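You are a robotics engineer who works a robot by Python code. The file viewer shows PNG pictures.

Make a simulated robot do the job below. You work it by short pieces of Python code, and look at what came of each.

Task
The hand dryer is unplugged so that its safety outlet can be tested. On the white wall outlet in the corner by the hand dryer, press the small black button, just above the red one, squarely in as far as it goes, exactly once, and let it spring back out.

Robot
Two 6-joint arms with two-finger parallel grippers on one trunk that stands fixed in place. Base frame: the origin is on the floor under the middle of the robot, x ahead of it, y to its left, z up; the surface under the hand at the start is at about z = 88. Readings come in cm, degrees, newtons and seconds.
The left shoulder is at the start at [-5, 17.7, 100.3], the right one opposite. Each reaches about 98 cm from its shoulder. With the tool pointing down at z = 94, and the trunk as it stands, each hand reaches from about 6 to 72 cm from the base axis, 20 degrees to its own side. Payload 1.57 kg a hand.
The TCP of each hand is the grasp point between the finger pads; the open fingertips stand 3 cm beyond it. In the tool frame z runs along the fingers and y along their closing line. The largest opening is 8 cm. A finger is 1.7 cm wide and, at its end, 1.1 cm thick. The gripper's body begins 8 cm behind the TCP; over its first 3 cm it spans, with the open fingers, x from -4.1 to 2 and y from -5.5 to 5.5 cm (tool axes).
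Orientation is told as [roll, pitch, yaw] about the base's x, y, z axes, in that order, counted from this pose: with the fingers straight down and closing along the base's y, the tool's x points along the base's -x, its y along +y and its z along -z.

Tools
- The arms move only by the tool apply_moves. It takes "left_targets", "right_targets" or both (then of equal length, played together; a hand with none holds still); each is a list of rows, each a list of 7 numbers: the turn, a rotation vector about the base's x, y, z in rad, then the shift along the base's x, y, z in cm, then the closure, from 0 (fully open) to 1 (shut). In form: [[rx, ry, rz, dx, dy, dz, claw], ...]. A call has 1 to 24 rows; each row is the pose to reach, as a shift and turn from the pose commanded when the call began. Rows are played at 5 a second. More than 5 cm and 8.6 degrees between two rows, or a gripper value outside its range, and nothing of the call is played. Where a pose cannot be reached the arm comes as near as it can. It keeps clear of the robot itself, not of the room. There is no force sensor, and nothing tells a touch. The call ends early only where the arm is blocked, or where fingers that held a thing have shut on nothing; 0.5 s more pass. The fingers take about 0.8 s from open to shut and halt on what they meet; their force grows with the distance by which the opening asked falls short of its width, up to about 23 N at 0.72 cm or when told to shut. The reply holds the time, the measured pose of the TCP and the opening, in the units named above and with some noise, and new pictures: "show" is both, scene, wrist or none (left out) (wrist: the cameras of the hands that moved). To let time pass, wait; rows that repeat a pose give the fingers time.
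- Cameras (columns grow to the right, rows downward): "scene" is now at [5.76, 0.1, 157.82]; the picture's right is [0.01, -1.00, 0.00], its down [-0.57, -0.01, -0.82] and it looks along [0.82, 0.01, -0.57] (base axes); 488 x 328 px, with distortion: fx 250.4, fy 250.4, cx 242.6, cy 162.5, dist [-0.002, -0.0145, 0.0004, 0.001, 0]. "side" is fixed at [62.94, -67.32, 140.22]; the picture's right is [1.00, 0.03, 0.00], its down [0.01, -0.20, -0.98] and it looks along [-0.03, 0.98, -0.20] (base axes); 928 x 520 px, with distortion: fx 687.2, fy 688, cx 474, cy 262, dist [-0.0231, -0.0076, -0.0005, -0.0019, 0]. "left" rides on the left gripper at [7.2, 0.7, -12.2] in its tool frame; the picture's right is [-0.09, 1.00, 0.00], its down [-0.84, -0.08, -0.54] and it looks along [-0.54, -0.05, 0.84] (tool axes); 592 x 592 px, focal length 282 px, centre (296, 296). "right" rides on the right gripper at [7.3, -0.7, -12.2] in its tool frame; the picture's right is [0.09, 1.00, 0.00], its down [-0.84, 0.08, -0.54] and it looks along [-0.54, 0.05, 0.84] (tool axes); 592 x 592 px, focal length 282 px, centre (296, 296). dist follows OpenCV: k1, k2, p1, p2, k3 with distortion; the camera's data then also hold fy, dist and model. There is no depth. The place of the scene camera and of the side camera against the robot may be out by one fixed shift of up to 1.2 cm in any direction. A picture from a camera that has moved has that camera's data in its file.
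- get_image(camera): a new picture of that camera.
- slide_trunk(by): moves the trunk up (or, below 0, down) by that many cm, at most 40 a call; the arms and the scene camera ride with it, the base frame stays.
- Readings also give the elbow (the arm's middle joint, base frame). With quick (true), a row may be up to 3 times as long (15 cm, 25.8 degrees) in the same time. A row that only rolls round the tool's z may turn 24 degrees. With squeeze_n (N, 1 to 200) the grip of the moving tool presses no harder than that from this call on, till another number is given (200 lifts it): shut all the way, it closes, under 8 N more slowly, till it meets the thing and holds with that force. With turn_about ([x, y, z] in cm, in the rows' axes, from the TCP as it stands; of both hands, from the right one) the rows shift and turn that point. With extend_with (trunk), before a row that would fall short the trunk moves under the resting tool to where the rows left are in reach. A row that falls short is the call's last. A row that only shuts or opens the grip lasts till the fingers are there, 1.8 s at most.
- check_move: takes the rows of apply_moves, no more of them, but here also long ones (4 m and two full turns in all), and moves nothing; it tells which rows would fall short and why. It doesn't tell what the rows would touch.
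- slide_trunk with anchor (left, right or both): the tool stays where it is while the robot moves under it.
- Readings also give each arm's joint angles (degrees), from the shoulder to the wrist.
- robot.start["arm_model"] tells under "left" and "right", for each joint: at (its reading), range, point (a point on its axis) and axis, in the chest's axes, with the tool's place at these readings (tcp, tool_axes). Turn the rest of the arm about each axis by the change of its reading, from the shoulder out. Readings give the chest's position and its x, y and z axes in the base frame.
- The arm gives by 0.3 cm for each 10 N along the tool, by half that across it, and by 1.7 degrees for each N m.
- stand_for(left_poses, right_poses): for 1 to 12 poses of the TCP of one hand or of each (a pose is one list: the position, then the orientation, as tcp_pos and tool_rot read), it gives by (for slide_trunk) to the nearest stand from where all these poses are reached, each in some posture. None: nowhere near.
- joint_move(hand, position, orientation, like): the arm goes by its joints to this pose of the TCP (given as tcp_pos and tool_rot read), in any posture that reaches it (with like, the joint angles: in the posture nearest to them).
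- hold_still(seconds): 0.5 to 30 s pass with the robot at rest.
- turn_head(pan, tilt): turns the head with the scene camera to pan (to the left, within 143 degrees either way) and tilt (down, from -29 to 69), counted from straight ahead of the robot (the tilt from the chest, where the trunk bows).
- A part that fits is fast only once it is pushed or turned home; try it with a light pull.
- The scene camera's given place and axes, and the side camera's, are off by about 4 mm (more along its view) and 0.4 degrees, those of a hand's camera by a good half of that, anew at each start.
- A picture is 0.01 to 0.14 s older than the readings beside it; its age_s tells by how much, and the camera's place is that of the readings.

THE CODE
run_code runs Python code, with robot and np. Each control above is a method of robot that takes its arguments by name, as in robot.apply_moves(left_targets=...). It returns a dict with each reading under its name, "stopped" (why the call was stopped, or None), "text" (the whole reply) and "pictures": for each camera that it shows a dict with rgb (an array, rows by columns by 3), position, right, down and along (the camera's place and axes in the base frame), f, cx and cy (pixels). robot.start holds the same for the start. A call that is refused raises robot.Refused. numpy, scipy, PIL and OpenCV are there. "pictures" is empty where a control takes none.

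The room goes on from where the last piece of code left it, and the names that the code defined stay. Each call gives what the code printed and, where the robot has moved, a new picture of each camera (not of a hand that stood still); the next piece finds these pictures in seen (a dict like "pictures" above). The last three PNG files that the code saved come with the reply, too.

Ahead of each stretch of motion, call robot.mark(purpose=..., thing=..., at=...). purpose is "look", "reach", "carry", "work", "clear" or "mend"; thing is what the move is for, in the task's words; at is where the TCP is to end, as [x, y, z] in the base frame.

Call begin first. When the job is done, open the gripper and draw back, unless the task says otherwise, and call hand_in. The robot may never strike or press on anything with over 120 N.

Request:
begin()

```text
The code runs in /workdir/runs/start0.
clock: 0.0
left_tcp_pos: [35.75, 20.89, 133.16]
left_tool_rot: [0.0, 0.0, -0.1]
left_grip_width: 8.01
left_joint angles: [5.7, 8.1, 0.0, 35.4, 0.8, 82.4, -5.7]
left_elbow: [4.24, 18.16, 133.49]
right_tcp_pos: [40.62, -8.14, 129.11]
right_tool_rot: [0.1, 0.0, -0.1]
right_grip_width: 7.98
right_joint angles: [-14.0, 13.0, 0.0, 43.6, -1.9, 82.6, 14.1]
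right_elbow: [6.86, -15.6, 132.42]
trunk travel left (down, up): [-28.5, 4.3]
chest position: [-7.97, -0.08, 100.89]
chest axes: [[0.9912, 0.0, -0.1326], [0.0, 1.0, 0.0], [0.1326, 0.0, 0.9912]]
head pan, tilt: [0.6, 34.7]
at 0 s; pictures: scene, right, left, side
```

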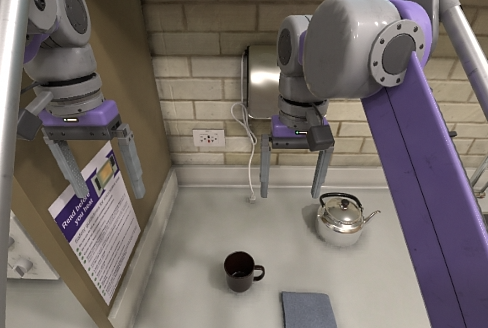

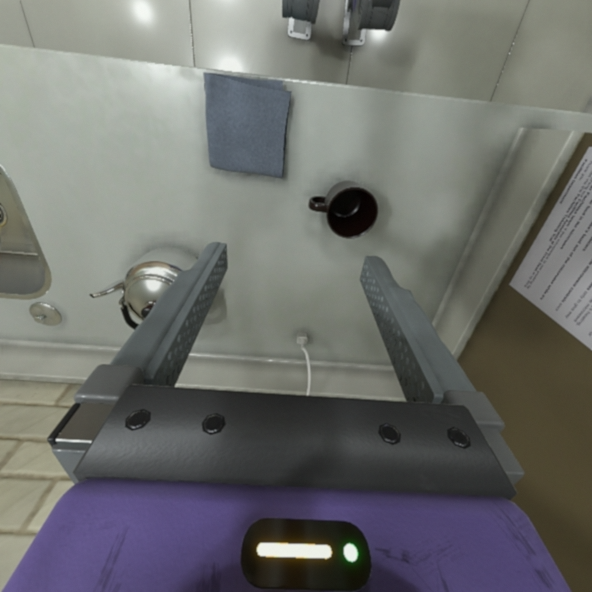

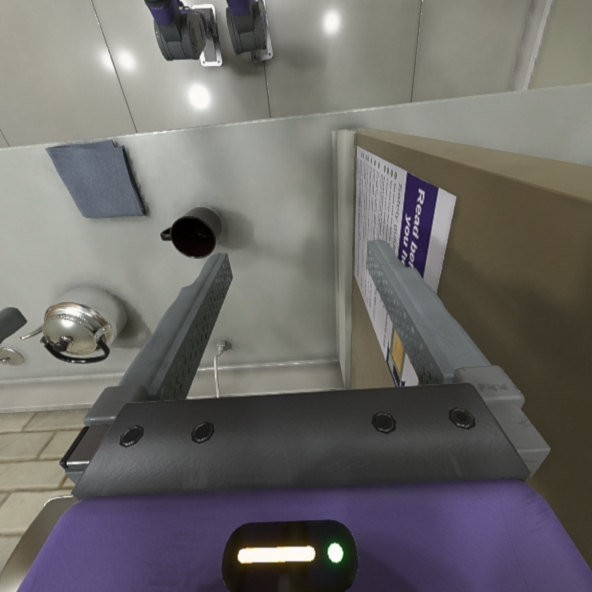

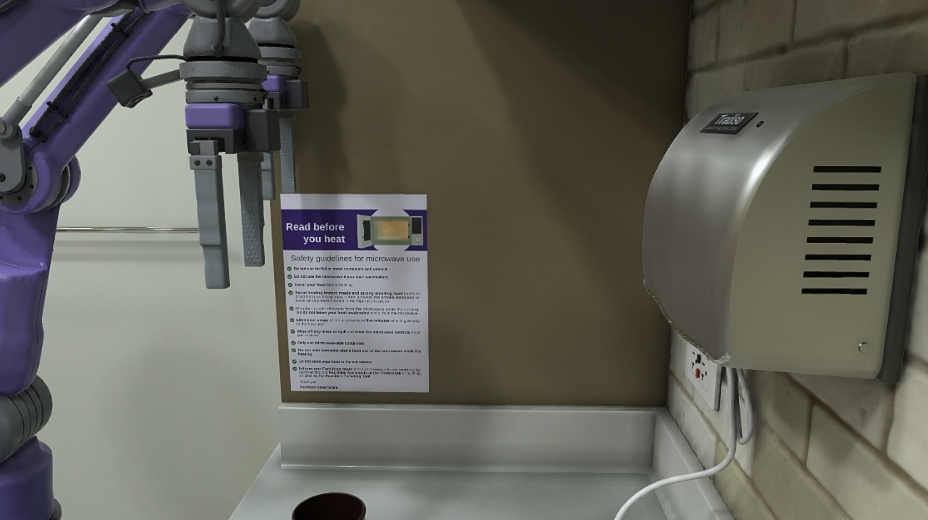

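```python
from PIL import Image
import cv2
S=robot.start
print(S.keys())
for k,p in S['pictures'].items():
    print(k,{a:b for a,b in p.items() if a!='rgb'})
print(S['arm_model'])
def crop(p,x0,y0,x1,y1,s,name):
    im=Image.fromarray(p['rgb'] if isinstance(p,dict) else p).crop((x0,y0,x1,y1)).resize(((x1-x0)*s,(y1-y0)*s),Image.BICUBIC); im.save(name)
crop(S['pictures']['scene'],180,115,240,160,16,'a.png')
crop(S['pictures']['side'],660,320,760,430,9,'b.png')
```

```text
dict_keys(['stopped', 'text', 'clock', 'left_tcp_pos', 'left_tool_rot', 'left_grip_width', 'left_joint angles', 'left_elbow', 'right_tcp_pos', 'right_tool_rot', 'right_grip_width', 'right_joint angles', 'right_elbow', 'trunk travel left (down, up)', 'chest position', 'chest axes', 'head pan, tilt', 'pictures', 'arm_model'])
scene {'position': array([5.7600e+00, 1.0000e-01, 1.5782e+02]), 'right': array([ 0.0107, -0.9999,  0.    ]), 'down': array([-0.5699, -0.0061, -0.8217]), 'along': array([ 0.8217,  0.0088, -0.5699]), 'f': 250.4, 'cx': 242.6, 'cy': 162.5, 'fy': 250.4, 'dist': array([-0.002 , -0.0145,  0.0004,  0.001 ,  0.    ]), 'model': 'radial', 'age_s': 0.039}
right {'position': array([ 33.39,  -8.79, 141.22]), 'right': array([-9.210e-02,  9.957e-01,  2.000e-04]), 'down': array([0.8362, 0.0773, 0.5429]), 'along': array([ 0.5406,  0.0502, -0.8398]), 'f': 282.0, 'cx': 296.0, 'cy': 296.0, 'age_s': 0.052}
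left {'position': array([ 28.47,  21.49, 145.23]), 'right': array([ 9.280e-02,  9.956e-01, -3.000e-04]), 'down': array([ 0.8376, -0.0779,  0.5406]), 'along': array([ 0.5383, -0.0503, -0.8413]), 'f': 282.0, 'cx': 296.0, 'cy': 296.0, 'age_s': 0.049}
side {'position': array([ 62.94, -67.32, 140.22]), 'right': array([0.9996, 0.0285, 0.    ]), 'down': array([ 0.0057, -0.1988, -0.98  ]), 'along': array([-0.0279,  0.9796, -0.1989]), 'f': 687.2, 'cx': 474.0, 'cy': 262.0, 'fy': 688.0, 'dist': array([-0.0231, -0.0076, -0.0005, -0.0019,  0.    ]), 'model': 'radial', 'age_s': 0.096}
{'left': {'at': [5.68, 8.06, 0.0, 35.43, 0.76, 82.41, -5.73], 'range': [[-129.0, 129.0], [-52.0, 84.0], [0.0, 0.0], [28.0, 167.0], [-164.0, 164.0], [-115.0, 115.0], [-172.0, 172.0]], 'point': [[3.0, 17.66, -16.19], [3.0, 17.66, 0.0], [4.44, 17.8, 10.19], [7.79, 18.13, 33.98], [26.07, 19.95, 59.79], [36.02, 20.94, 59.79], [36.88, 20.94, 53.35]], 'axis': [[0.0, 0.0, 1.0], [0.0, 0.0, 0.0], [0.0, 0.0, 0.0], [0.0, 0.0, 0.0], [-0.9951, -0.0989, 0.0], [-0.0989, 0.995, -0.0132], [-0.1327, 0.0, 0.9912]], 'slides': [False, False, False, False, False, False, False], 'tcp': [38.94, 20.94, 37.99], 'tool_axes': [[-0.9912, 0.0001, -0.1327], [0.0001, 1.0, 0.0], [0.1327, 0.0, -0.9912]]}, 'right': {'at': [-13.98, 12.97, 0.0, 43.61, -1.86, 82.57, 14.1], 'range': [[-129.0, 129.0], [-52.0, 84.0], [0.0, 0.0], [28.0, 167.0], [-164.0, 164.0], [-115.0, 115.0], [-172.0, 172.0]], 'point': [[3.0, -17.66, -16.19], [3.0, -17.66, 0.0], [5.24, -17.1, 10.03], [10.48, -15.79, 33.44], [31.68, -10.52, 56.38], [41.39, -8.1, 56.38], [42.25, -8.1, 49.94]], 'axis': [[0.0, 0.0, -1.0], [0.0, 0.0, 0.0], [0.0, 0.0, 0.0], [0.0, 0.0, 0.0], [0.9704, 0.2415, 0.0], [-0.2414, 0.9699, -0.0325], [0.1332, 0.0, -0.9911]], 'slides': [False, False, False, False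, False, False, False], 'tcp': [44.32, -8.1, 34.58], 'tool_axes': [[-0.9911, 0.0, -0.1332], [0.0, 1.0, 0.0], [0.1332, 0.0, -0.9911]]}}
at 0 s; pictures: a.png, b.png
```

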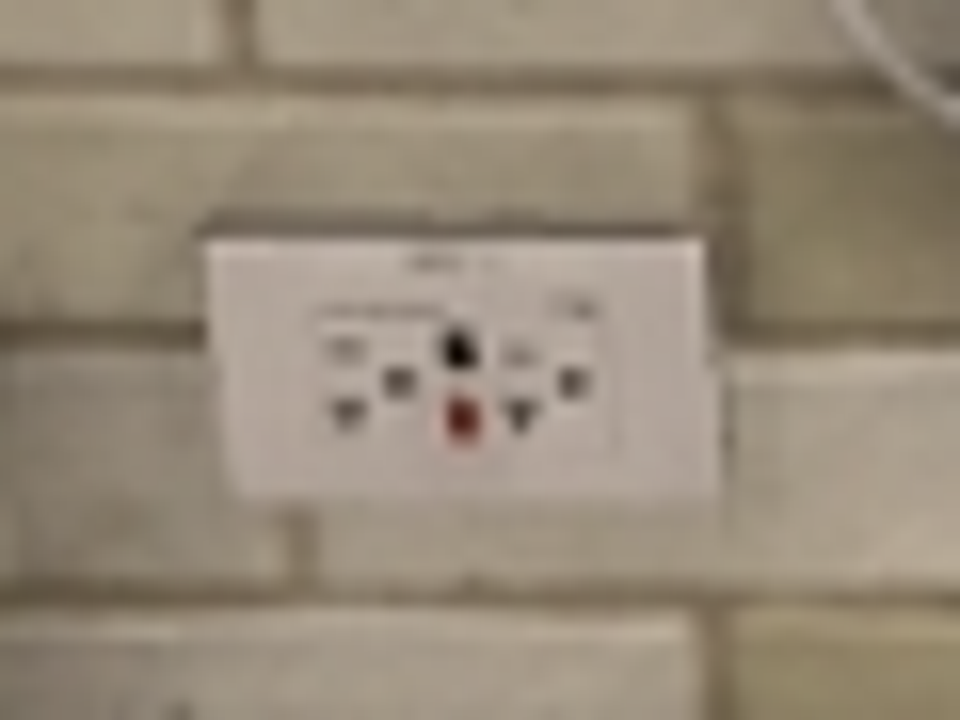

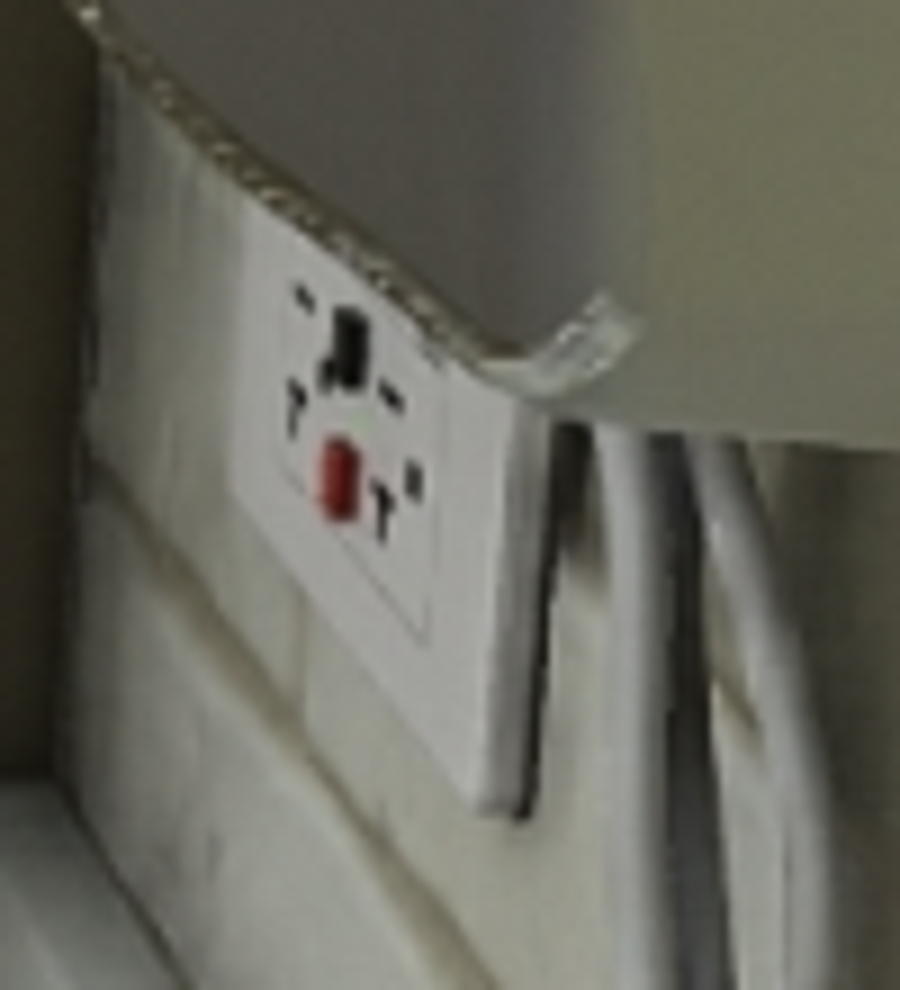

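```python
def ray(p,u,v):
    fx=p['f'];fy=p.get('fy',fx)
    if 'dist' in p:
        K=np.array([[fx,0,p['cx']],[0,fy,p['cy']],[0,0,1.]])
        x,y=cv2.undistortPoints(np.array([[[u,v]]],float),K,np.array(p['dist'],float))[0,0]
    else: x,y=(u-p['cx'])/fx,(v-p['cy'])/fy
    d=np.array(p['along'])+x*np.array(p['right'])+y*np.array(p['down'])
    return np.array(p['position'],float),d/np.linalg.norm(d)
def tri(rs):
    A=np.zeros((3,3));b=np.zeros(3)
    for o,d in rs:
        M=np.eye(3)-np.outer(d,d);A+=M;b+=M@o
    X=np.linalg.solve(A,b)
    return X,[round(float(np.linalg.norm(np.cross(X-o,d))),2) for o,d in rs]
def proj(p,X):
    d=np.array(X,float)-p['position']
    c=np.array([d@p['right'],d@p['down'],d@p['along']])
    fx=p['f'];fy=p.get('fy',fx)
    K=np.array([[fx,0,p['cx']],[0,fy,p['cy']],[0,0,1.]])
    return cv2.projectPoints(c[None],np.zeros(3),np.zeros(3),K,np.array(p.get('dist',np.zeros(5)),float))[0][0,0]
def onpl(p,u,v,ax,val):
    o,d=ray(p,u,v);return o+d*(val-o[ax])/d[ax]
np.set_printoptions(precision=2,suppress=True)
sc=S['pictures']['scene'];sd=S['pictures']['side']
for n,a,b in [('black',(459,349),(349,348)),('red',(463,418),(338,479)),('BR',(720,497),(478,808)),('TR',(703,238),(515,400)),('BL',(240,497),(232,490))]:
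    print(n,tri([ray(sc,180+a[0]/16,115+a[1]/16),ray(sd,660+b[0]/9,320+b[1]/9)]))
L=S['pictures']['left'];Rr=S['pictures']['right']
print('mug',tri([ray(sc,239,263),ray(sd,329,506),ray(L,194,236),ray(Rr,352,212)]))
print('poster top near',tri([ray(sc,48,207),ray(sd,281,194),ray(L,457,196)]))
print('poster top far',tri([ray(sc,109,140),ray(sd,427,195)]))
print('poster bot near',tri([ray(sc,109,305),ray(sd,291,391),ray(L,357,147)]))
print('corner',tri([ray(sc,174,166),ray(sd,667,407)]))
print('plug',tri([ray(sc,253,198),ray(L,222,347),ray(Rr,302,339)]))
crop(sc,0,0,488,328,3,'a.png')
```

```text
black (array([ 88.45,  13.72, 111.94]), [0.17, 0.17])
red (array([ 88.45,  13.77, 110.05]), [0.2, 0.2])
BR (array([ 88.66,   7.75, 107.8 ]), [0.16, 0.16])
TR (array([ 88.99,   7.83, 113.91]), [0.79, 0.79])
BL (array([ 88.65,  19.37, 107.74]), [0.17, 0.17])
mug (array([44.92,  1.5 , 98.11]), [0.15, 0.32, 0.61, 0.64])
poster top near (array([ 32.68,  29.71, 130.41]), [0.46, 0.17, 0.35])
poster top far (array([ 53.56,  30.15, 130.28]), [0.19, 0.19])
poster bot near (array([ 32.74,  29.76, 100.56]), [0.23, 0.26, 0.33])
corner (array([88.88, 29.11, 98.54]), [0.26, 0.26])
plug (array([78.76, -3.11, 89.67]), [0.43, 0.44, 0.02])
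at 0 s; pictures: a.png
```

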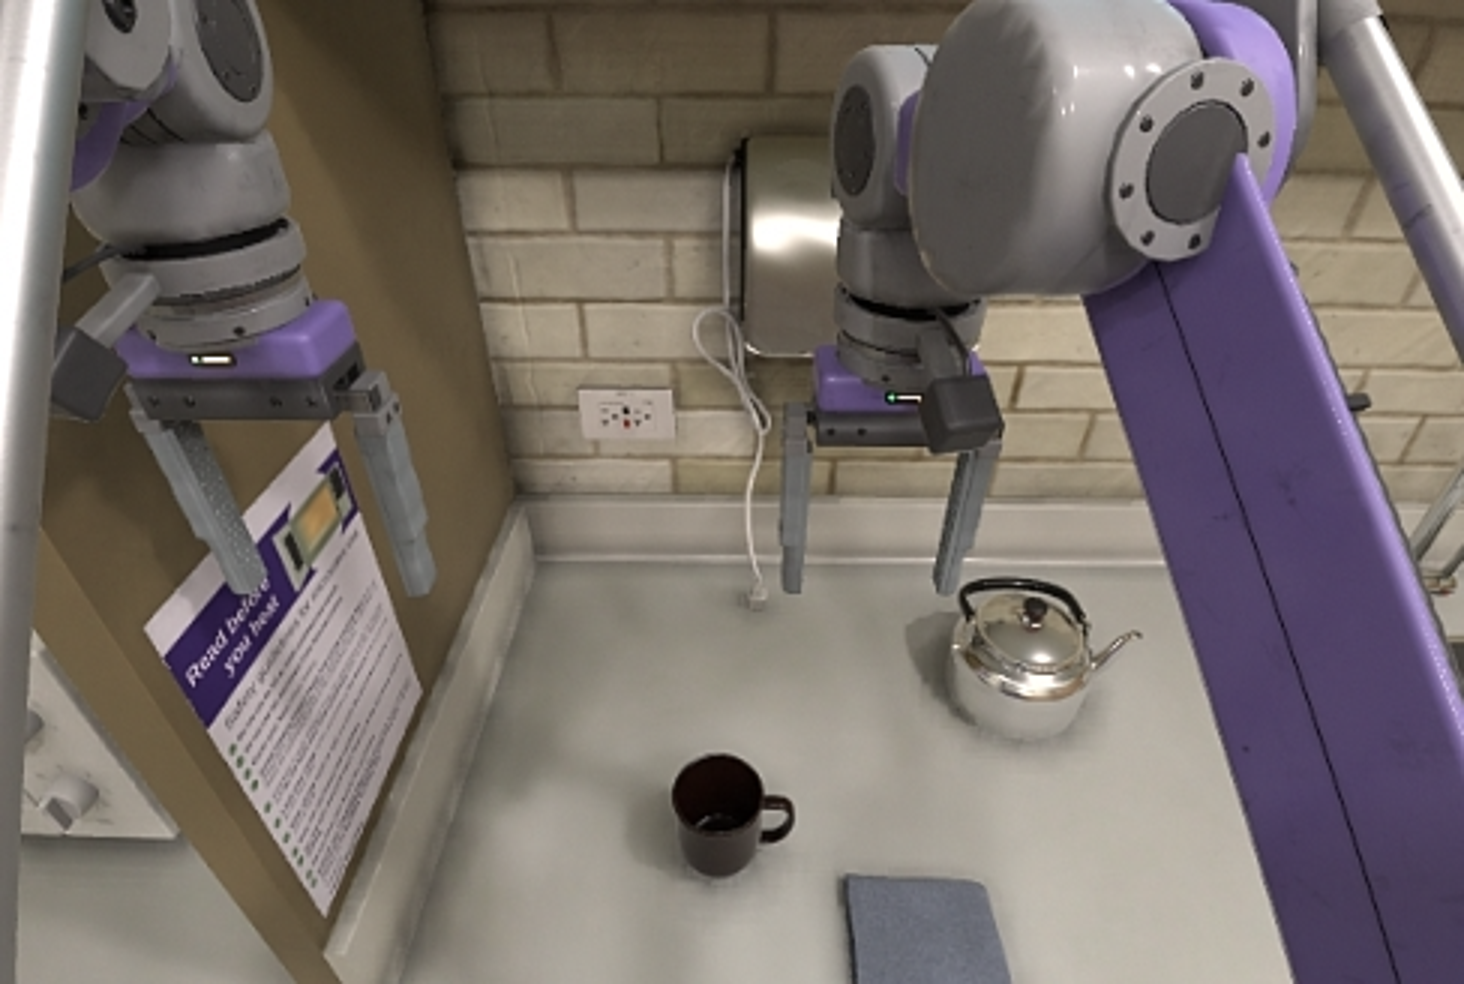

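```python
def avg(cam,n=8):
    ps=[robot.get_image(camera=cam)['pictures'][cam] for _ in range(n)]
    p=dict(ps[0]);p['rgb']=np.clip(np.mean([q['rgb'].astype(float) for q in ps],0)+.5,0,255).astype(np.uint8)
    for k in('position','right','down','along'):p[k]=np.mean([q[k] for q in ps],0)
    return p
sd0=avg('side');sc0=avg('scene');L0=avg('left')
crop(sd0,680,345,720,390,22,'a.png')
crop(sd0,180,200,300,300,8,'b.png')
crop(L0,170,220,430,330,5,'c.png')
# wall direction from the back edge of the counter
for u,v in [(537/3,560/3),(900/3,563/3),(1160/3,565/3)]: print(onpl(sc,u,v,2,88.5))
for u,v in [(537/3,560/3),(405/3,980/3)]: print(onpl(sc,u,v,2,88.5))
for u,v in [(0,148),(300,117),(590,84)]: print('front edge L',onpl(L,u,v,2,88))
for u,v in [(0,44),(300,80),(590,113)]: print('front edge R',onpl(Rr,u,v,2,88))
for s in(-1,1):
    X=np.array(S['right_tcp_pos'])+[0,s*4.55,-3]
    print('right tips',proj(sd,X),proj(sc,X)*3)
    X=np.array(S['left_tcp_pos'])+[0,s*4.55,-3]
    print('left tips',proj(sd,X),proj(sc,X)*3, proj(L,X))
```

```text
[87.33 28.12 88.5 ]
[ 87.24 -23.37  88.5 ]
[ 87.2  -59.98  88.5 ]
[87.33 28.12 88.5 ]
[33.23 27.41 88.5 ]
front edge L [ 28.54 -32.16  88.  ]
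front edge L [28.85 22.13 88.  ]
front edge L [28.72 69.47 88.  ]
front edge R [ 28.97 -51.52  88.  ]
front edge R [29.1  -8.57 88.  ]
front edge R [29.01 37.56 88.  ]
right tips [223.85 296.2 ] [940.1  588.59]
left tips [272.94 205.76] [433.48 590.  ] [221.6  268.43]
right tips [260.27 272.73] [793.21 587.49]
left tips [293.95 197.82] [267.51 588.56] [375.32 255.47]
at 0 s; pictures: a.png, b.png, c.png
```

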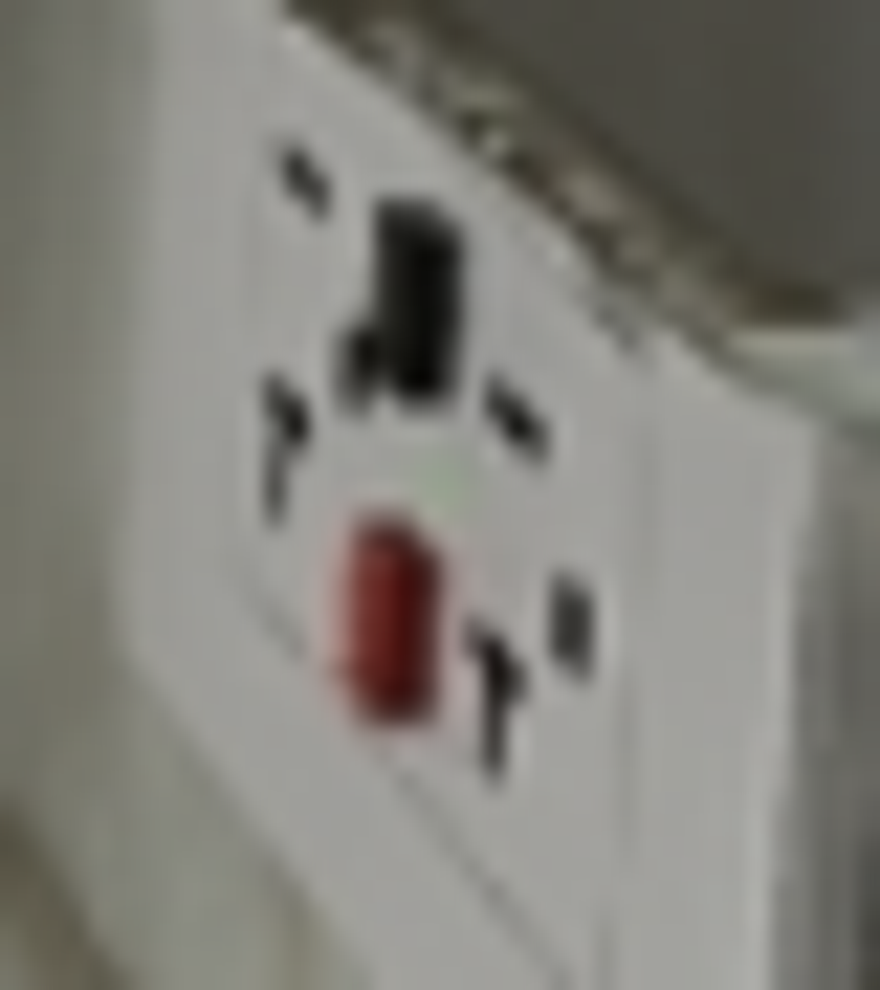

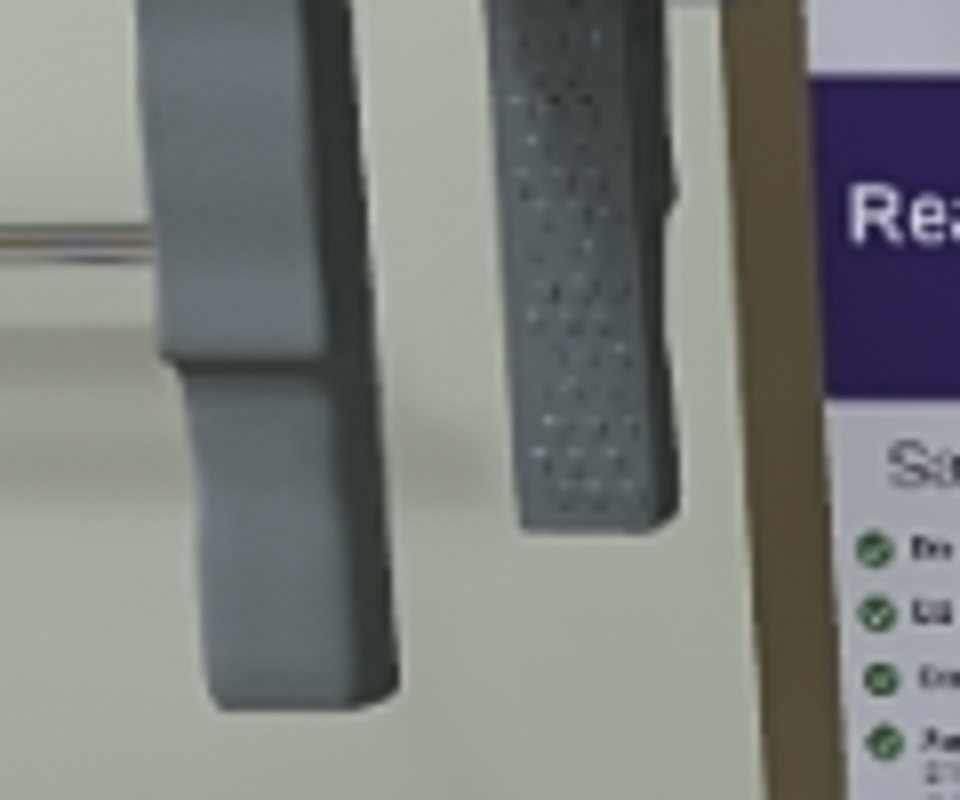

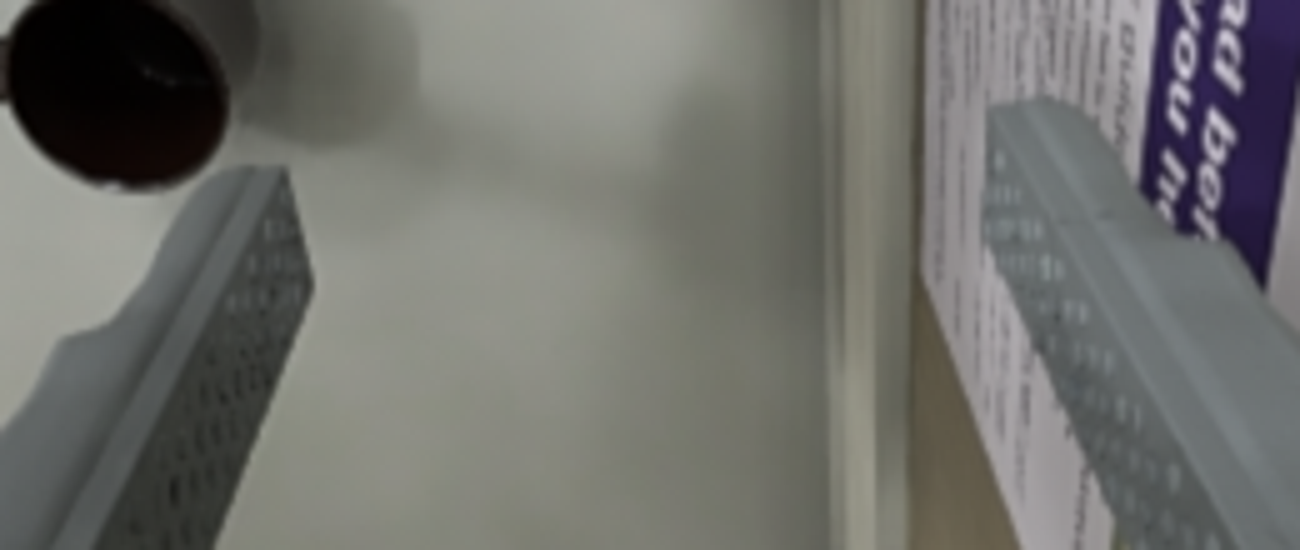

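```python
from scipy.spatial.transform import Rotation as Ro
from scipy.optimize import least_squares
R0=np.diag([-1.,1,-1])
Cp=np.array(S['chest position']);Ca=np.array(S['chest axes']).T
def fk(q):
    a,b,_,c,d,e,f=np.radians(q)
    Rz=Ro.from_rotvec([0,0,a]).as_matrix()
    w=np.array([3,17.66,0])+Rz@np.array([34.32*np.sin(b)+31.68*np.sin(c)+10,0,34.32*np.cos(b)+31.68*np.cos(c)])
    Rw=Rz@Ro.from_rotvec([-d,0,0]).as_matrix()@Ro.from_rotvec([0,e,0]).as_matrix()@Ro.from_rotvec([-f,0,0]).as_matrix()
    T=Rw@np.array([[0,0,1],[0,1,0],[-1,0,0.]])
    return Cp+Ca@(w+22*T[:,2]),Ca@T
q0=np.array(S['left_joint angles']);print(fk(q0))
Rf=Ro.from_rotvec([0,-np.pi/2,0]).as_matrix()@R0
def ik(p,R,q):
    def res(x):
        pp,RR=fk([x[0],x[1],0,*x[2:]]);return np.r_[pp-p,30*Ro.from_matrix(RR@R.T).as_rotvec()]
    x=least_squares(res,[q[0],q[1],*q[3:]]).x
    return np.array([x[0],x[1],0,*x[2:]])
for x in(66,70,74,80,86.5):
    print(x,ik(np.array([x,13.7,111.8]),Rf,[0,30,0,90,0,-8,0]))
q1=ik(np.array([73,13.7,111.8]),Rf,[0,30,0,90,0,-8,0])
p_s,R_s=fk(q0)
N=18
def ss(t):t=np.clip(t,0,1);return t*t*(3-2*t)
rows=[];prev=(p_s,R_s)
for i in range(1,N+1):
    s=ss(i/N)
    q=q0+(q1-q0)*s
    p,R=fk(q)
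    rv=Ro.from_matrix(R@R_s.T).as_rotvec()
    print(i,p,np.degrees(rv),q,'step',round(np.linalg.norm(p-prev[0]),2),round(np.degrees(Ro.from_matrix(R@prev[1].T).magnitude()),2),'tip',p+3*R[:,2],'cam',p+R@[7.2,.7,-12.2]);prev=(p,R)
    rows.append([*rv,*(p-p_s),float(min(1,i/10))])
print(robot.check_move(left_targets=np.array(rows).tolist())['text'])
```

```text
(array([ 35.67,  20.86, 133.39]), array([[-1., -0.,  0.],
       [-0.,  1., -0.],
       [-0., -0., -1.]]))
66 [ -4.71  16.02   0.   118.84  31.56  -8.95 -31.87]
70 [ -4.35  21.55   0.   115.6   29.54  -8.77 -29.83]
74 [ -4.04  27.24   0.   111.77  27.75  -8.62 -28.02]
80 [ -3.64  36.5    0.   104.68  25.41  -8.44 -25.65]
86.5 [ -3.3   48.95   0.    93.83  23.25  -8.3  -23.47]
1 [ 36.36  20.79 133.1 ] [-0.17 -0.83 -0.26] [ 5.61  8.26  0.   36.09  1.04 81.59 -5.9 ] step 0.75 0.89 tip [ 36.41  20.77 130.1 ] cam [ 28.99  21.55 145.19]
2 [ 38.31  20.56 132.3 ] [-0.64 -3.2  -0.96] [ 5.36  8.71  0.   38.05  1.74 79.28 -6.48] step 2.12 2.52 tip [ 38.48  20.52 129.3 ] cam [ 30.45  21.52 144.06]
3 [ 41.3   20.16 131.06] [-1.34 -6.92 -2.01] [ 4.97  9.41  0.   41.13  2.83 75.66 -7.39] step 3.26 3.93 tip [ 41.66  20.09 128.08] cam [ 32.71  21.42 142.27]
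4 [ 45.09  19.61 129.47] [ -2.19 -11.8   -3.26] [ 4.46 10.33  0.   45.17  4.26 70.91 -8.57] step 4.14 5.11 tip [ 45.7   19.47 126.54] cam [ 35.61  21.22 139.9 ]
5 [ 49.4   18.89 127.66] [ -3.1  -17.65  -4.58] [ 3.85 11.44  0.   50.    5.96 65.23 -9.99] step 4.74 6.06 tip [ 50.31  18.69 124.8 ] cam [ 38.95  20.89 137.04]
6 [ 53.96  18.03 125.7 ] [ -3.96 -24.27  -5.83] [  3.16  12.69   0.    55.46   7.9   58.79 -11.6 ] step 5.03 6.79 tip [ 55.18  17.76 122.98] cam [ 42.55  20.41 133.78]
7 [ 58.47  17.09 123.71] [ -4.7  -31.46  -6.87] [  2.4   14.05   0.    61.41  10.    51.8  -13.35] step 5.02 7.3 tip [ 60.02  16.75 121.16] cam [ 46.18  19.78 130.27]
8 [ 62.66  16.12 121.77] [ -5.23 -39.    -7.6 ] [  1.61  15.48   0.    67.67  12.22  44.43 -15.19] step 4.72 7.59 tip [ 64.53  15.74 119.45] cam [ 49.66  19.03 126.62]
9 [ 66.32  15.22 119.94] [ -5.49 -46.68  -7.92] [  0.8   16.95   0.    74.09  14.49  36.87 -17.08] step 4.19 7.69 tip [ 68.48  14.8  117.89] cam [ 52.8   18.22 122.98]
10 [ 69.29  14.45 118.27] [ -5.45 -54.28  -7.81] [ -0.02  18.41   0.    80.52  16.76  29.32 -18.96] step 3.49 7.59 tip [ 71.69  14.03 116.53] cam [ 55.47  17.4  119.47]
11 [ 71.48  13.86 116.78] [ -5.09 -61.58  -7.25] [ -0.81  19.84   0.    86.78  18.98  21.95 -20.81] step 2.72 7.31 tip [ 74.09  13.46 115.36] cam [ 57.58  16.62 116.2 ]
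12 [ 72.91  13.48 115.49] [ -4.45 -68.38  -6.31] [ -1.57  21.2    0.    92.72  21.08  14.95 -22.55] step 1.96 6.87 tip [ 75.68  13.12 114.39] cam [ 59.12  15.94 113.26]
13 [ 73.66  13.3  114.39] [ -3.59 -74.5   -5.08] [ -2.26  22.45   0.    98.19  23.01   8.52 -24.16] step 1.34 6.26 tip [ 76.53  13.01 113.59] cam [ 60.12  15.39 110.7 ]
14 [ 73.86  13.29 113.48] [ -2.6  -79.77  -3.69] [ -2.87  23.56   0.   103.02  24.72   2.84 -25.58] step 0.93 5.49 tip [ 76.81  13.08 112.95] cam [ 60.67  14.98 108.56]
15 [ 73.71  13.39 112.77] [ -1.61 -84.07  -2.31] [ -3.38  24.48   0.   107.05  26.15  -1.91 -26.77] step 0.74 4.56 tip [ 76.69  13.25 112.46] cam [ 60.88  14.69 106.86]
16 [ 73.4   13.53 112.24] [ -0.75 -87.27  -1.13] [ -3.77  25.18   0.   110.13  27.24  -5.53 -27.67] step 0.63 3.46 tip [ 76.4   13.47 112.1 ] cam [ 60.89  14.52 105.63]
17 [ 73.12  13.65 111.91] [ -0.15 -89.28  -0.31] [ -4.02  25.63   0.   112.1   27.93  -7.84 -28.25] step 0.45 2.2 tip [ 76.12  13.63 111.88] cam [ 60.83  14.43 104.86]
18 [ 73.   13.7 111.8] [  0.07 -89.98  -0.02] [ -4.11  25.79   0.   112.79  28.18  -8.65 -28.45] step 0.17 0.77 tip [ 76.   13.7 111.8] cam [ 60.8  14.4 104.6]
every row is in reach
at 0 s; pictures: scene, side
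```

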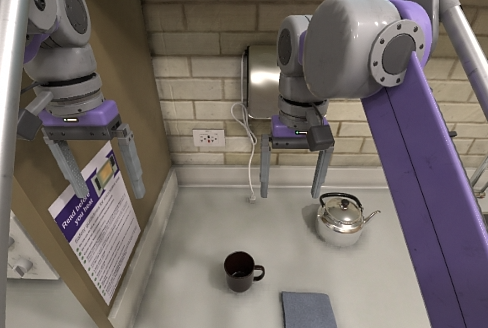

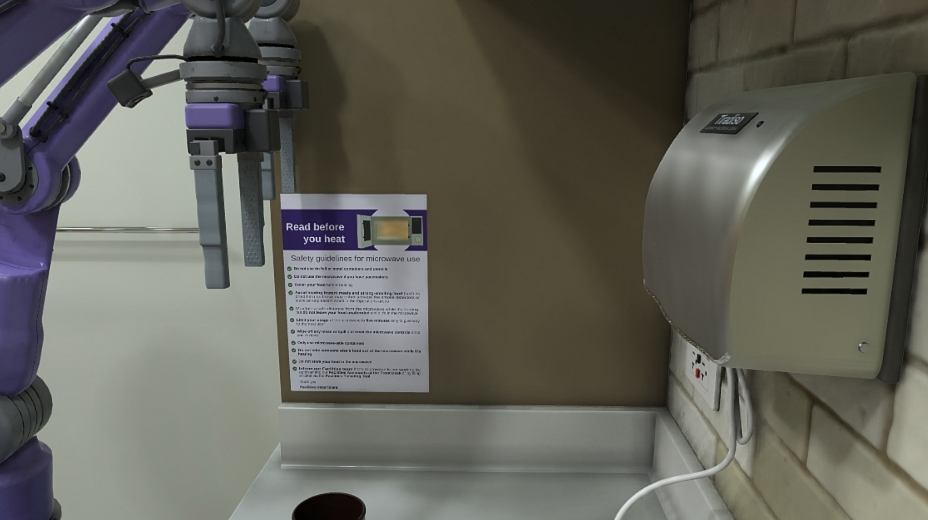

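```python
goal=np.array([76.,13.7,111.6])
p_real=np.array(S['left_tcp_pos'])
off=p_real-p_s
q1=ik(goal,Rf,[0,30,0,90,0,-8,0])
N=20;rows=[];prev=(p_real,R_s)
for i in range(1,N+1):
    s=ss(i/N)
    q=q0+(q1-q0)*s
    p,R=fk(q);p=p+off*(1-s)
    rv=Ro.from_matrix(R@R_s.T).as_rotvec()
    assert np.linalg.norm(p-prev[0])<4.95;prev=(p,R)
    rows.append([*rv,*(p-p_real),float(min(1,i/12))])
rows=np.array(rows);rows[-1,:3]=[0,-np.pi/2,0]
print(rows[-8:,3:6]+p_real)
print(robot.check_move(left_targets=rows.tolist())['text'])
robot.mark(purpose='reach',thing='small black button on the wall outlet',at=goal.tolist())
r=robot.apply_moves(left_targets=rows.tolist(),show='both');print(r['text'])
cmd=goal.copy()
```

```text
[[ 74.43  13.83 115.89]
 [ 75.55  13.57 114.81]
 [ 76.17  13.45 113.88]
 [ 76.4   13.44 113.09]
 [ 76.37  13.51 112.46]
 [ 76.22  13.59 112.  ]
 [ 76.06  13.67 111.7 ]
 [ 76.    13.7  111.6 ]]
every row is in reach
clock: 4.5
left_tcp_pos: [75.88, 13.68, 111.64]
left_tool_rot: [-34.6, -89.7, 34.7]
left_grip_width: 0.0
left_joint angles: [-4.0, 29.9, 0.0, 109.5, 28.4, -8.4, -28.5]
left_elbow: [15.75, 16.37, 127.28]
right_tcp_pos: [40.62, -8.15, 129.11]
right_tool_rot: [0.1, 0.0, -0.1]
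right_grip_width: 7.98
right_joint angles: [-14.0, 13.0, 0.0, 43.6, -1.9, 82.6, 14.1]
right_elbow: [6.86, -15.6, 132.42]
left joints allow a turn about the tool's z of: [150.0, -200.0]
trunk travel left (down, up): [-28.5, 4.3]
chest position: [-7.97, -0.08, 100.89]
chest axes: [[0.9912, 0.0, -0.1326], [0.0, 1.0, 0.0], [0.1326, 0.0, 0.9912]]
head pan, tilt: [0.6, 34.7]
at 4 s; pictures: scene, left, side
```

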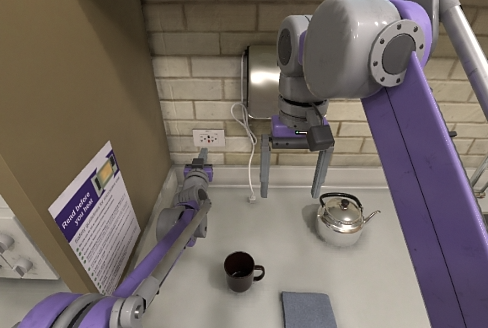

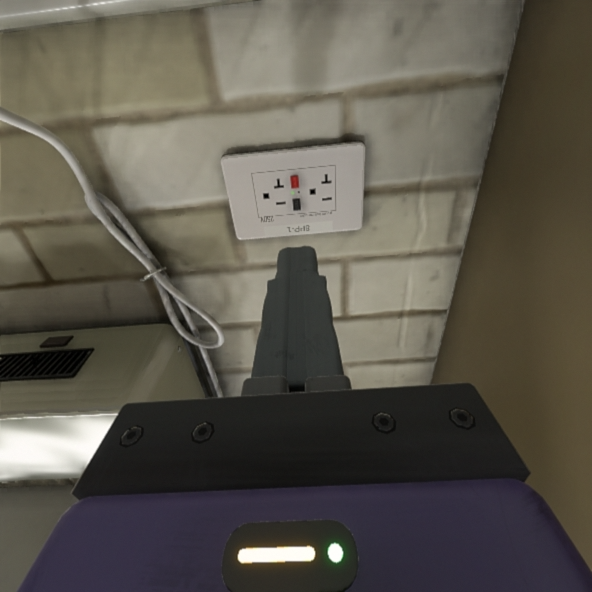

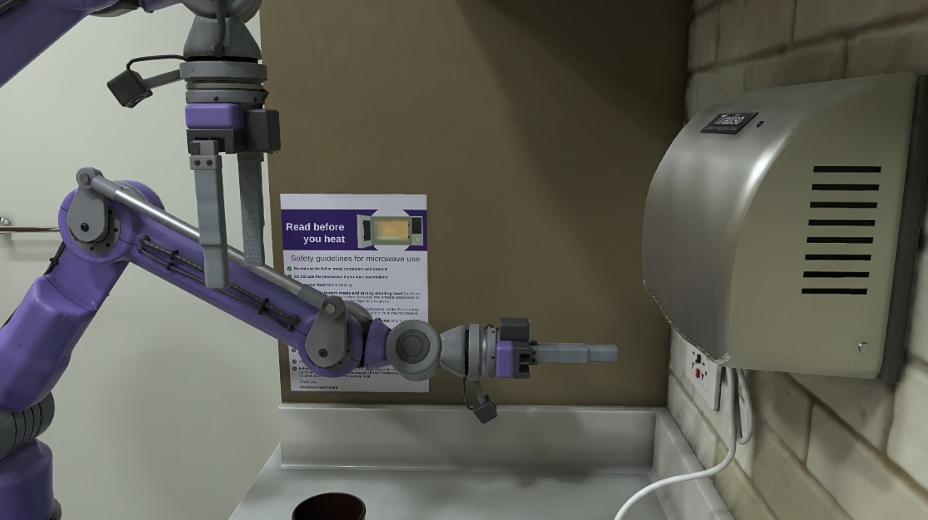

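```python
def avg(cam,n=8):
    rs=[robot.get_image(camera=cam) for _ in range(n)]
    ps=[x['pictures'][cam] for x in rs]
    p=dict(ps[0]);p['rgb']=np.clip(np.mean([q['rgb'].astype(float) for q in ps],0)+.5,0,255).astype(np.uint8)
    for k in('position','right','down','along'):p[k]=np.mean([q[k] for q in ps],0)
    if 'left_tcp_pos' in rs[0]: p['tcp']=np.mean([x['left_tcp_pos'] for x in rs],0)
    return p
L1=avg('left');sd1=avg('side');sc1=avg('scene')
with np.printoptions(precision=4): print({k:v for k,v in L1.items() if k!='rgb'})
crop(L1,245,160,345,270,10,'a.png')
crop(sd1,590,325,730,400,10,'b.png')
crop(sc1,180,120,240,180,16,'c.png')
```

```text
{'position': array([ 63.85,  14.33, 104.41]), 'right': array([-0.0011,  0.996 ,  0.0895]), 'down': array([-0.538 , -0.076 ,  0.8395]), 'along': array([ 0.843 , -0.0472,  0.536 ]), 'f': 282.0, 'cx': 296.0, 'cy': 296.0, 'age_s': 0.039}
at 4 s; pictures: a.png, b.png, c.png
```

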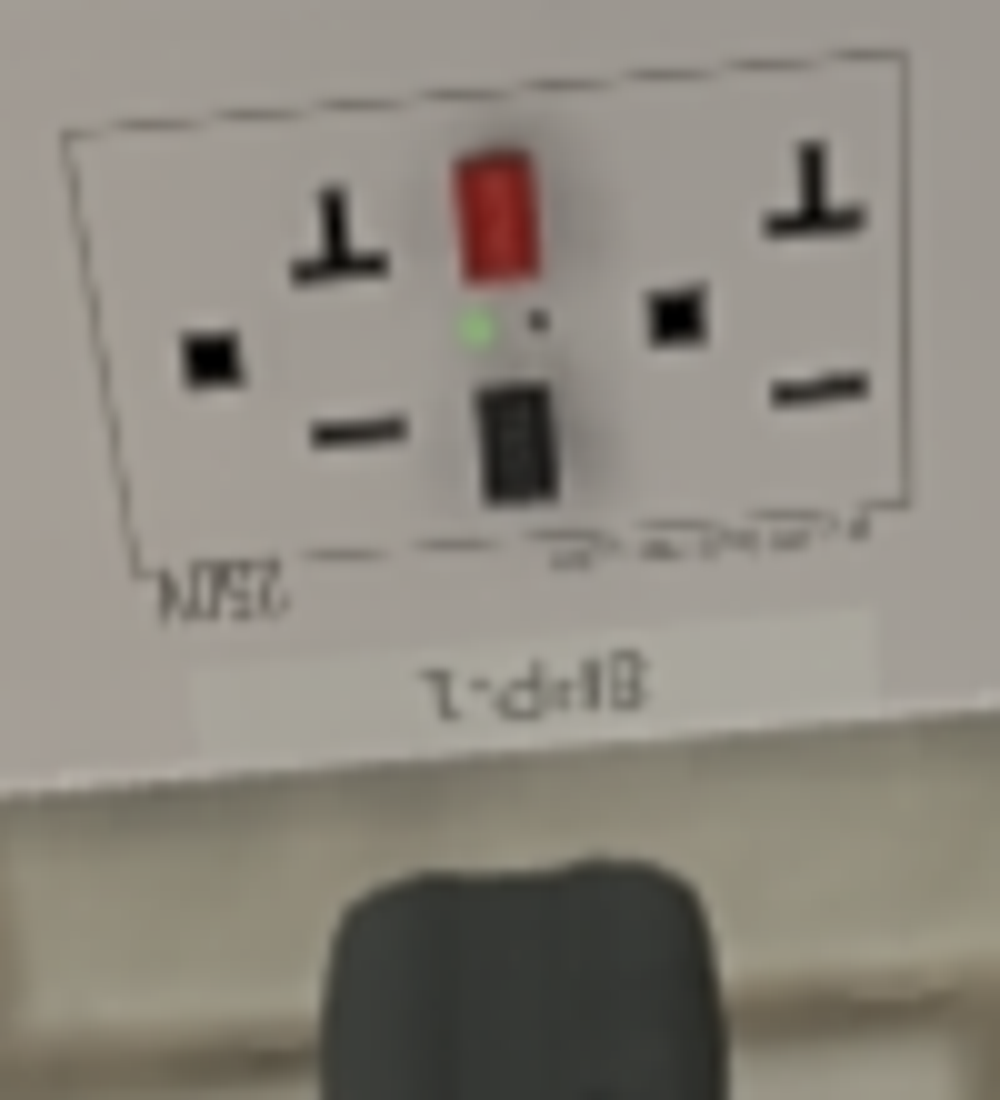

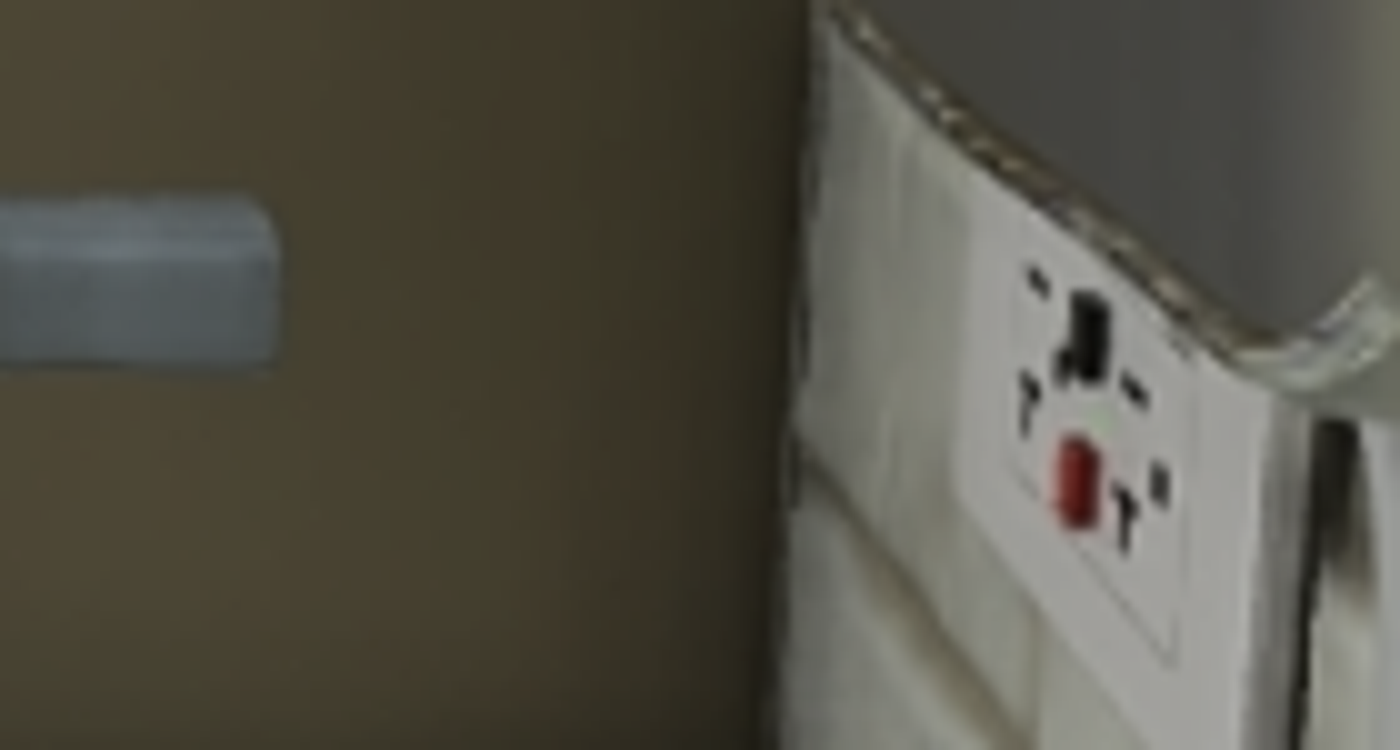

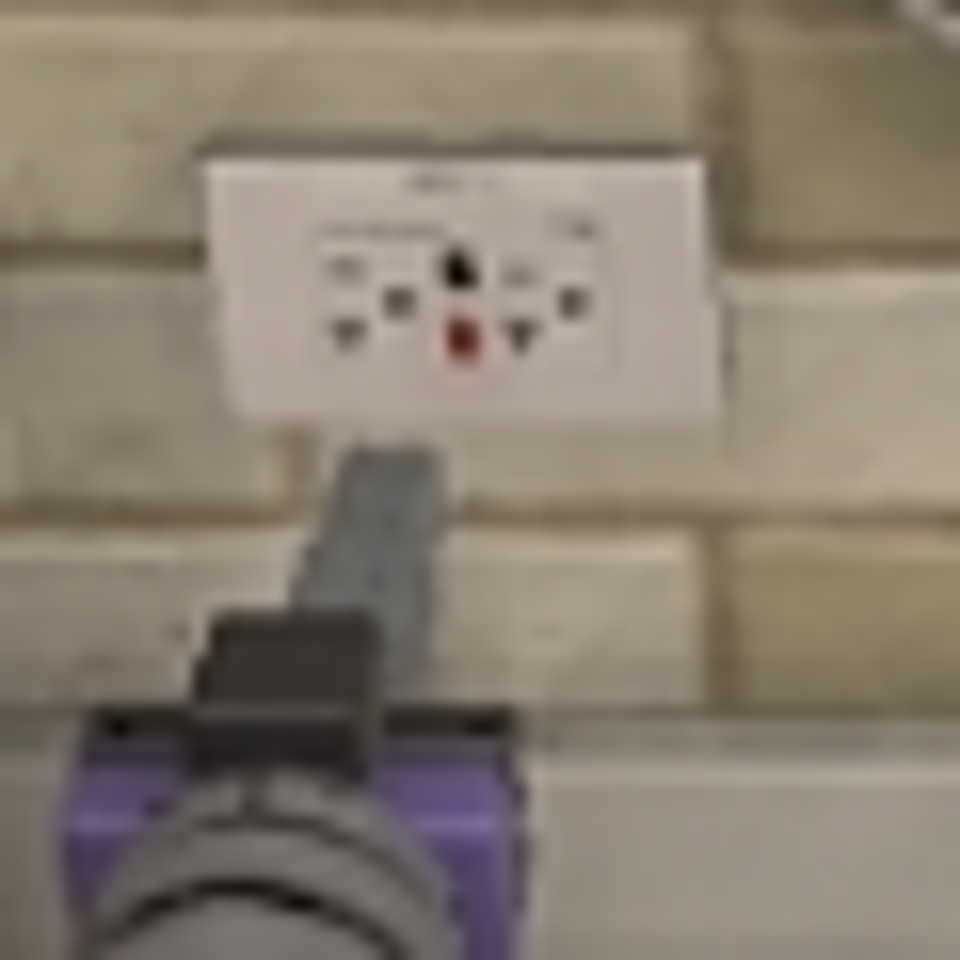

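```python
print(robot.get_image(camera='left')['text'])
def Rof(rot): return Ro.from_euler('xyz',rot,degrees=True).as_matrix()@R0
Rt=Rof(r['left_tool_rot']);
with np.printoptions(precision=4):print(Rt)
tcp=np.array(r['left_tcp_pos']);tip=tcp+3*Rt[:,2];print('tip',tip)
print('hand pred tip low edge',(proj(L1,tip+0.85*Rt[:,0])-[245,160])*10,'obs (520,868)')
for dy in(-1.1,0,1.1):
  for dz in(-.85,0,.85): print(dy,dz,'side',(proj(sd1,tip+[0,dy,dz])-[590,325])*10)
print('scene',(proj(sc1,tip+[0,0,.85])-[180,120])*16)
# side: relative in plane y=13.7
a=onpl(sd1,590+27.2,325+28.0,1,13.7);b=onpl(sd1,590+108.0,325+33.7,1,13.7);c=onpl(sd1,590+106.8,325+48.2,1,13.7)
print('side tip',a,'black',b,'red',c,'=> black',tip+b-a,'red',tip+c-a)
for x in(88.5,89,89.5):
    print(x,'black',onpl(L1,245+51.7,160+45.0,0,x),'red',onpl(L1,245+49.8,160+22.3,0,x),
      'black corners',onpl(L1,245+47.7,160+39,0,x),onpl(L1,245+55.8,160+50,0,x))
print('tip edge by hand cam',onpl(L1,245+52,160+86.8,0,tip[0]))
```

```text
taken
[[-0.0043 -0.0018  1.    ]
 [-0.003   1.      0.0017]
 [-1.     -0.003  -0.0043]]
tip [ 78.88  13.69 111.63]
hand pred tip low edge [494.   889.18] obs (520,868)
-1.1 -0.85 side [330.46 440.54]
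-1.1 0 side [333.63 374.36]
-1.1 0.85 side [336.8  307.89]
0 -0.85 side [314.18 409.31]
0 0 side [317.26 343.9 ]
0 0.85 side [320.35 278.21]
1.1 -0.85 side [298.3  378.86]
1.1 0 side [301.31 314.2 ]
1.1 0.85 side [304.32 249.27]
scene [405.93 470.55]
side tip [ 78.29  13.7  112.44] black [ 88.27  13.7  111.78] red [ 88.25  13.7  109.89] => black [ 88.86  13.69 110.96] red [ 88.84  13.69 109.08]
88.5 black [ 88.5   13.84 110.84] red [ 88.5   13.85 108.99] black corners [ 88.5   13.55 110.31] [ 88.5   14.16 111.3 ]
89 black [ 89.    13.83 110.97] red [ 89.    13.84 109.09] black corners [ 89.    13.53 110.43] [ 89.    14.15 111.44]
89.5 black [ 89.5   13.82 111.1 ] red [ 89.5   13.83 109.18] black corners [ 89.5   13.51 110.55] [ 89.5   14.15 111.58]
tip edge by hand cam [ 78.88  13.84 110.66]
at 4 s; pictures: none, as the robot has not moved
```

```python
def line(to,n,claw=1.,show='both'):
    global cmd
    to=np.array(to,float);d=to-cmd
    rows=[[0,0,0,*(d*ss(i/n)).tolist(),claw] for i in range(1,n+1)]
    r=robot.apply_moves(left_targets=rows,show=show);cmd=to
    print(r['stopped'],r['clock'],r['left_tcp_pos'],r['left_tool_rot'],r['left_grip_width'],r['left_joint angles'])
    return r
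g=[84.4,13.9,111.15]
robot.mark(purpose='reach',thing='small black button on the wall outlet',at=g)
r2=line(g,7)
L2=avg('left');sd2=avg('side')
with np.printoptions(precision=4): print({k:v for k,v in L2.items() if k!='rgb'})
crop(L2,235,160,355,280,8,'a.png')
crop(sd2,650,325,730,400,12,'b.png')
```

```text
None 6.2 [84.31, 13.86, 111.17] [-30.0, -89.7, 30.1] 0.0 [-3.3, 44.6, 0.0, 98.4, 24.8, -8.1, -24.8]
{'position': array([ 72.38,  14.45, 103.94]), 'right': array([-0.0014,  0.9959,  0.0906]), 'down': array([-0.5365, -0.0771,  0.8404]), 'along': array([ 0.8439, -0.0474,  0.5344]), 'f': 282.0, 'cx': 296.0, 'cy': 296.0, 'age_s': 0.035}
at 6 s; pictures: scene, left, side, a.png, b.png
```

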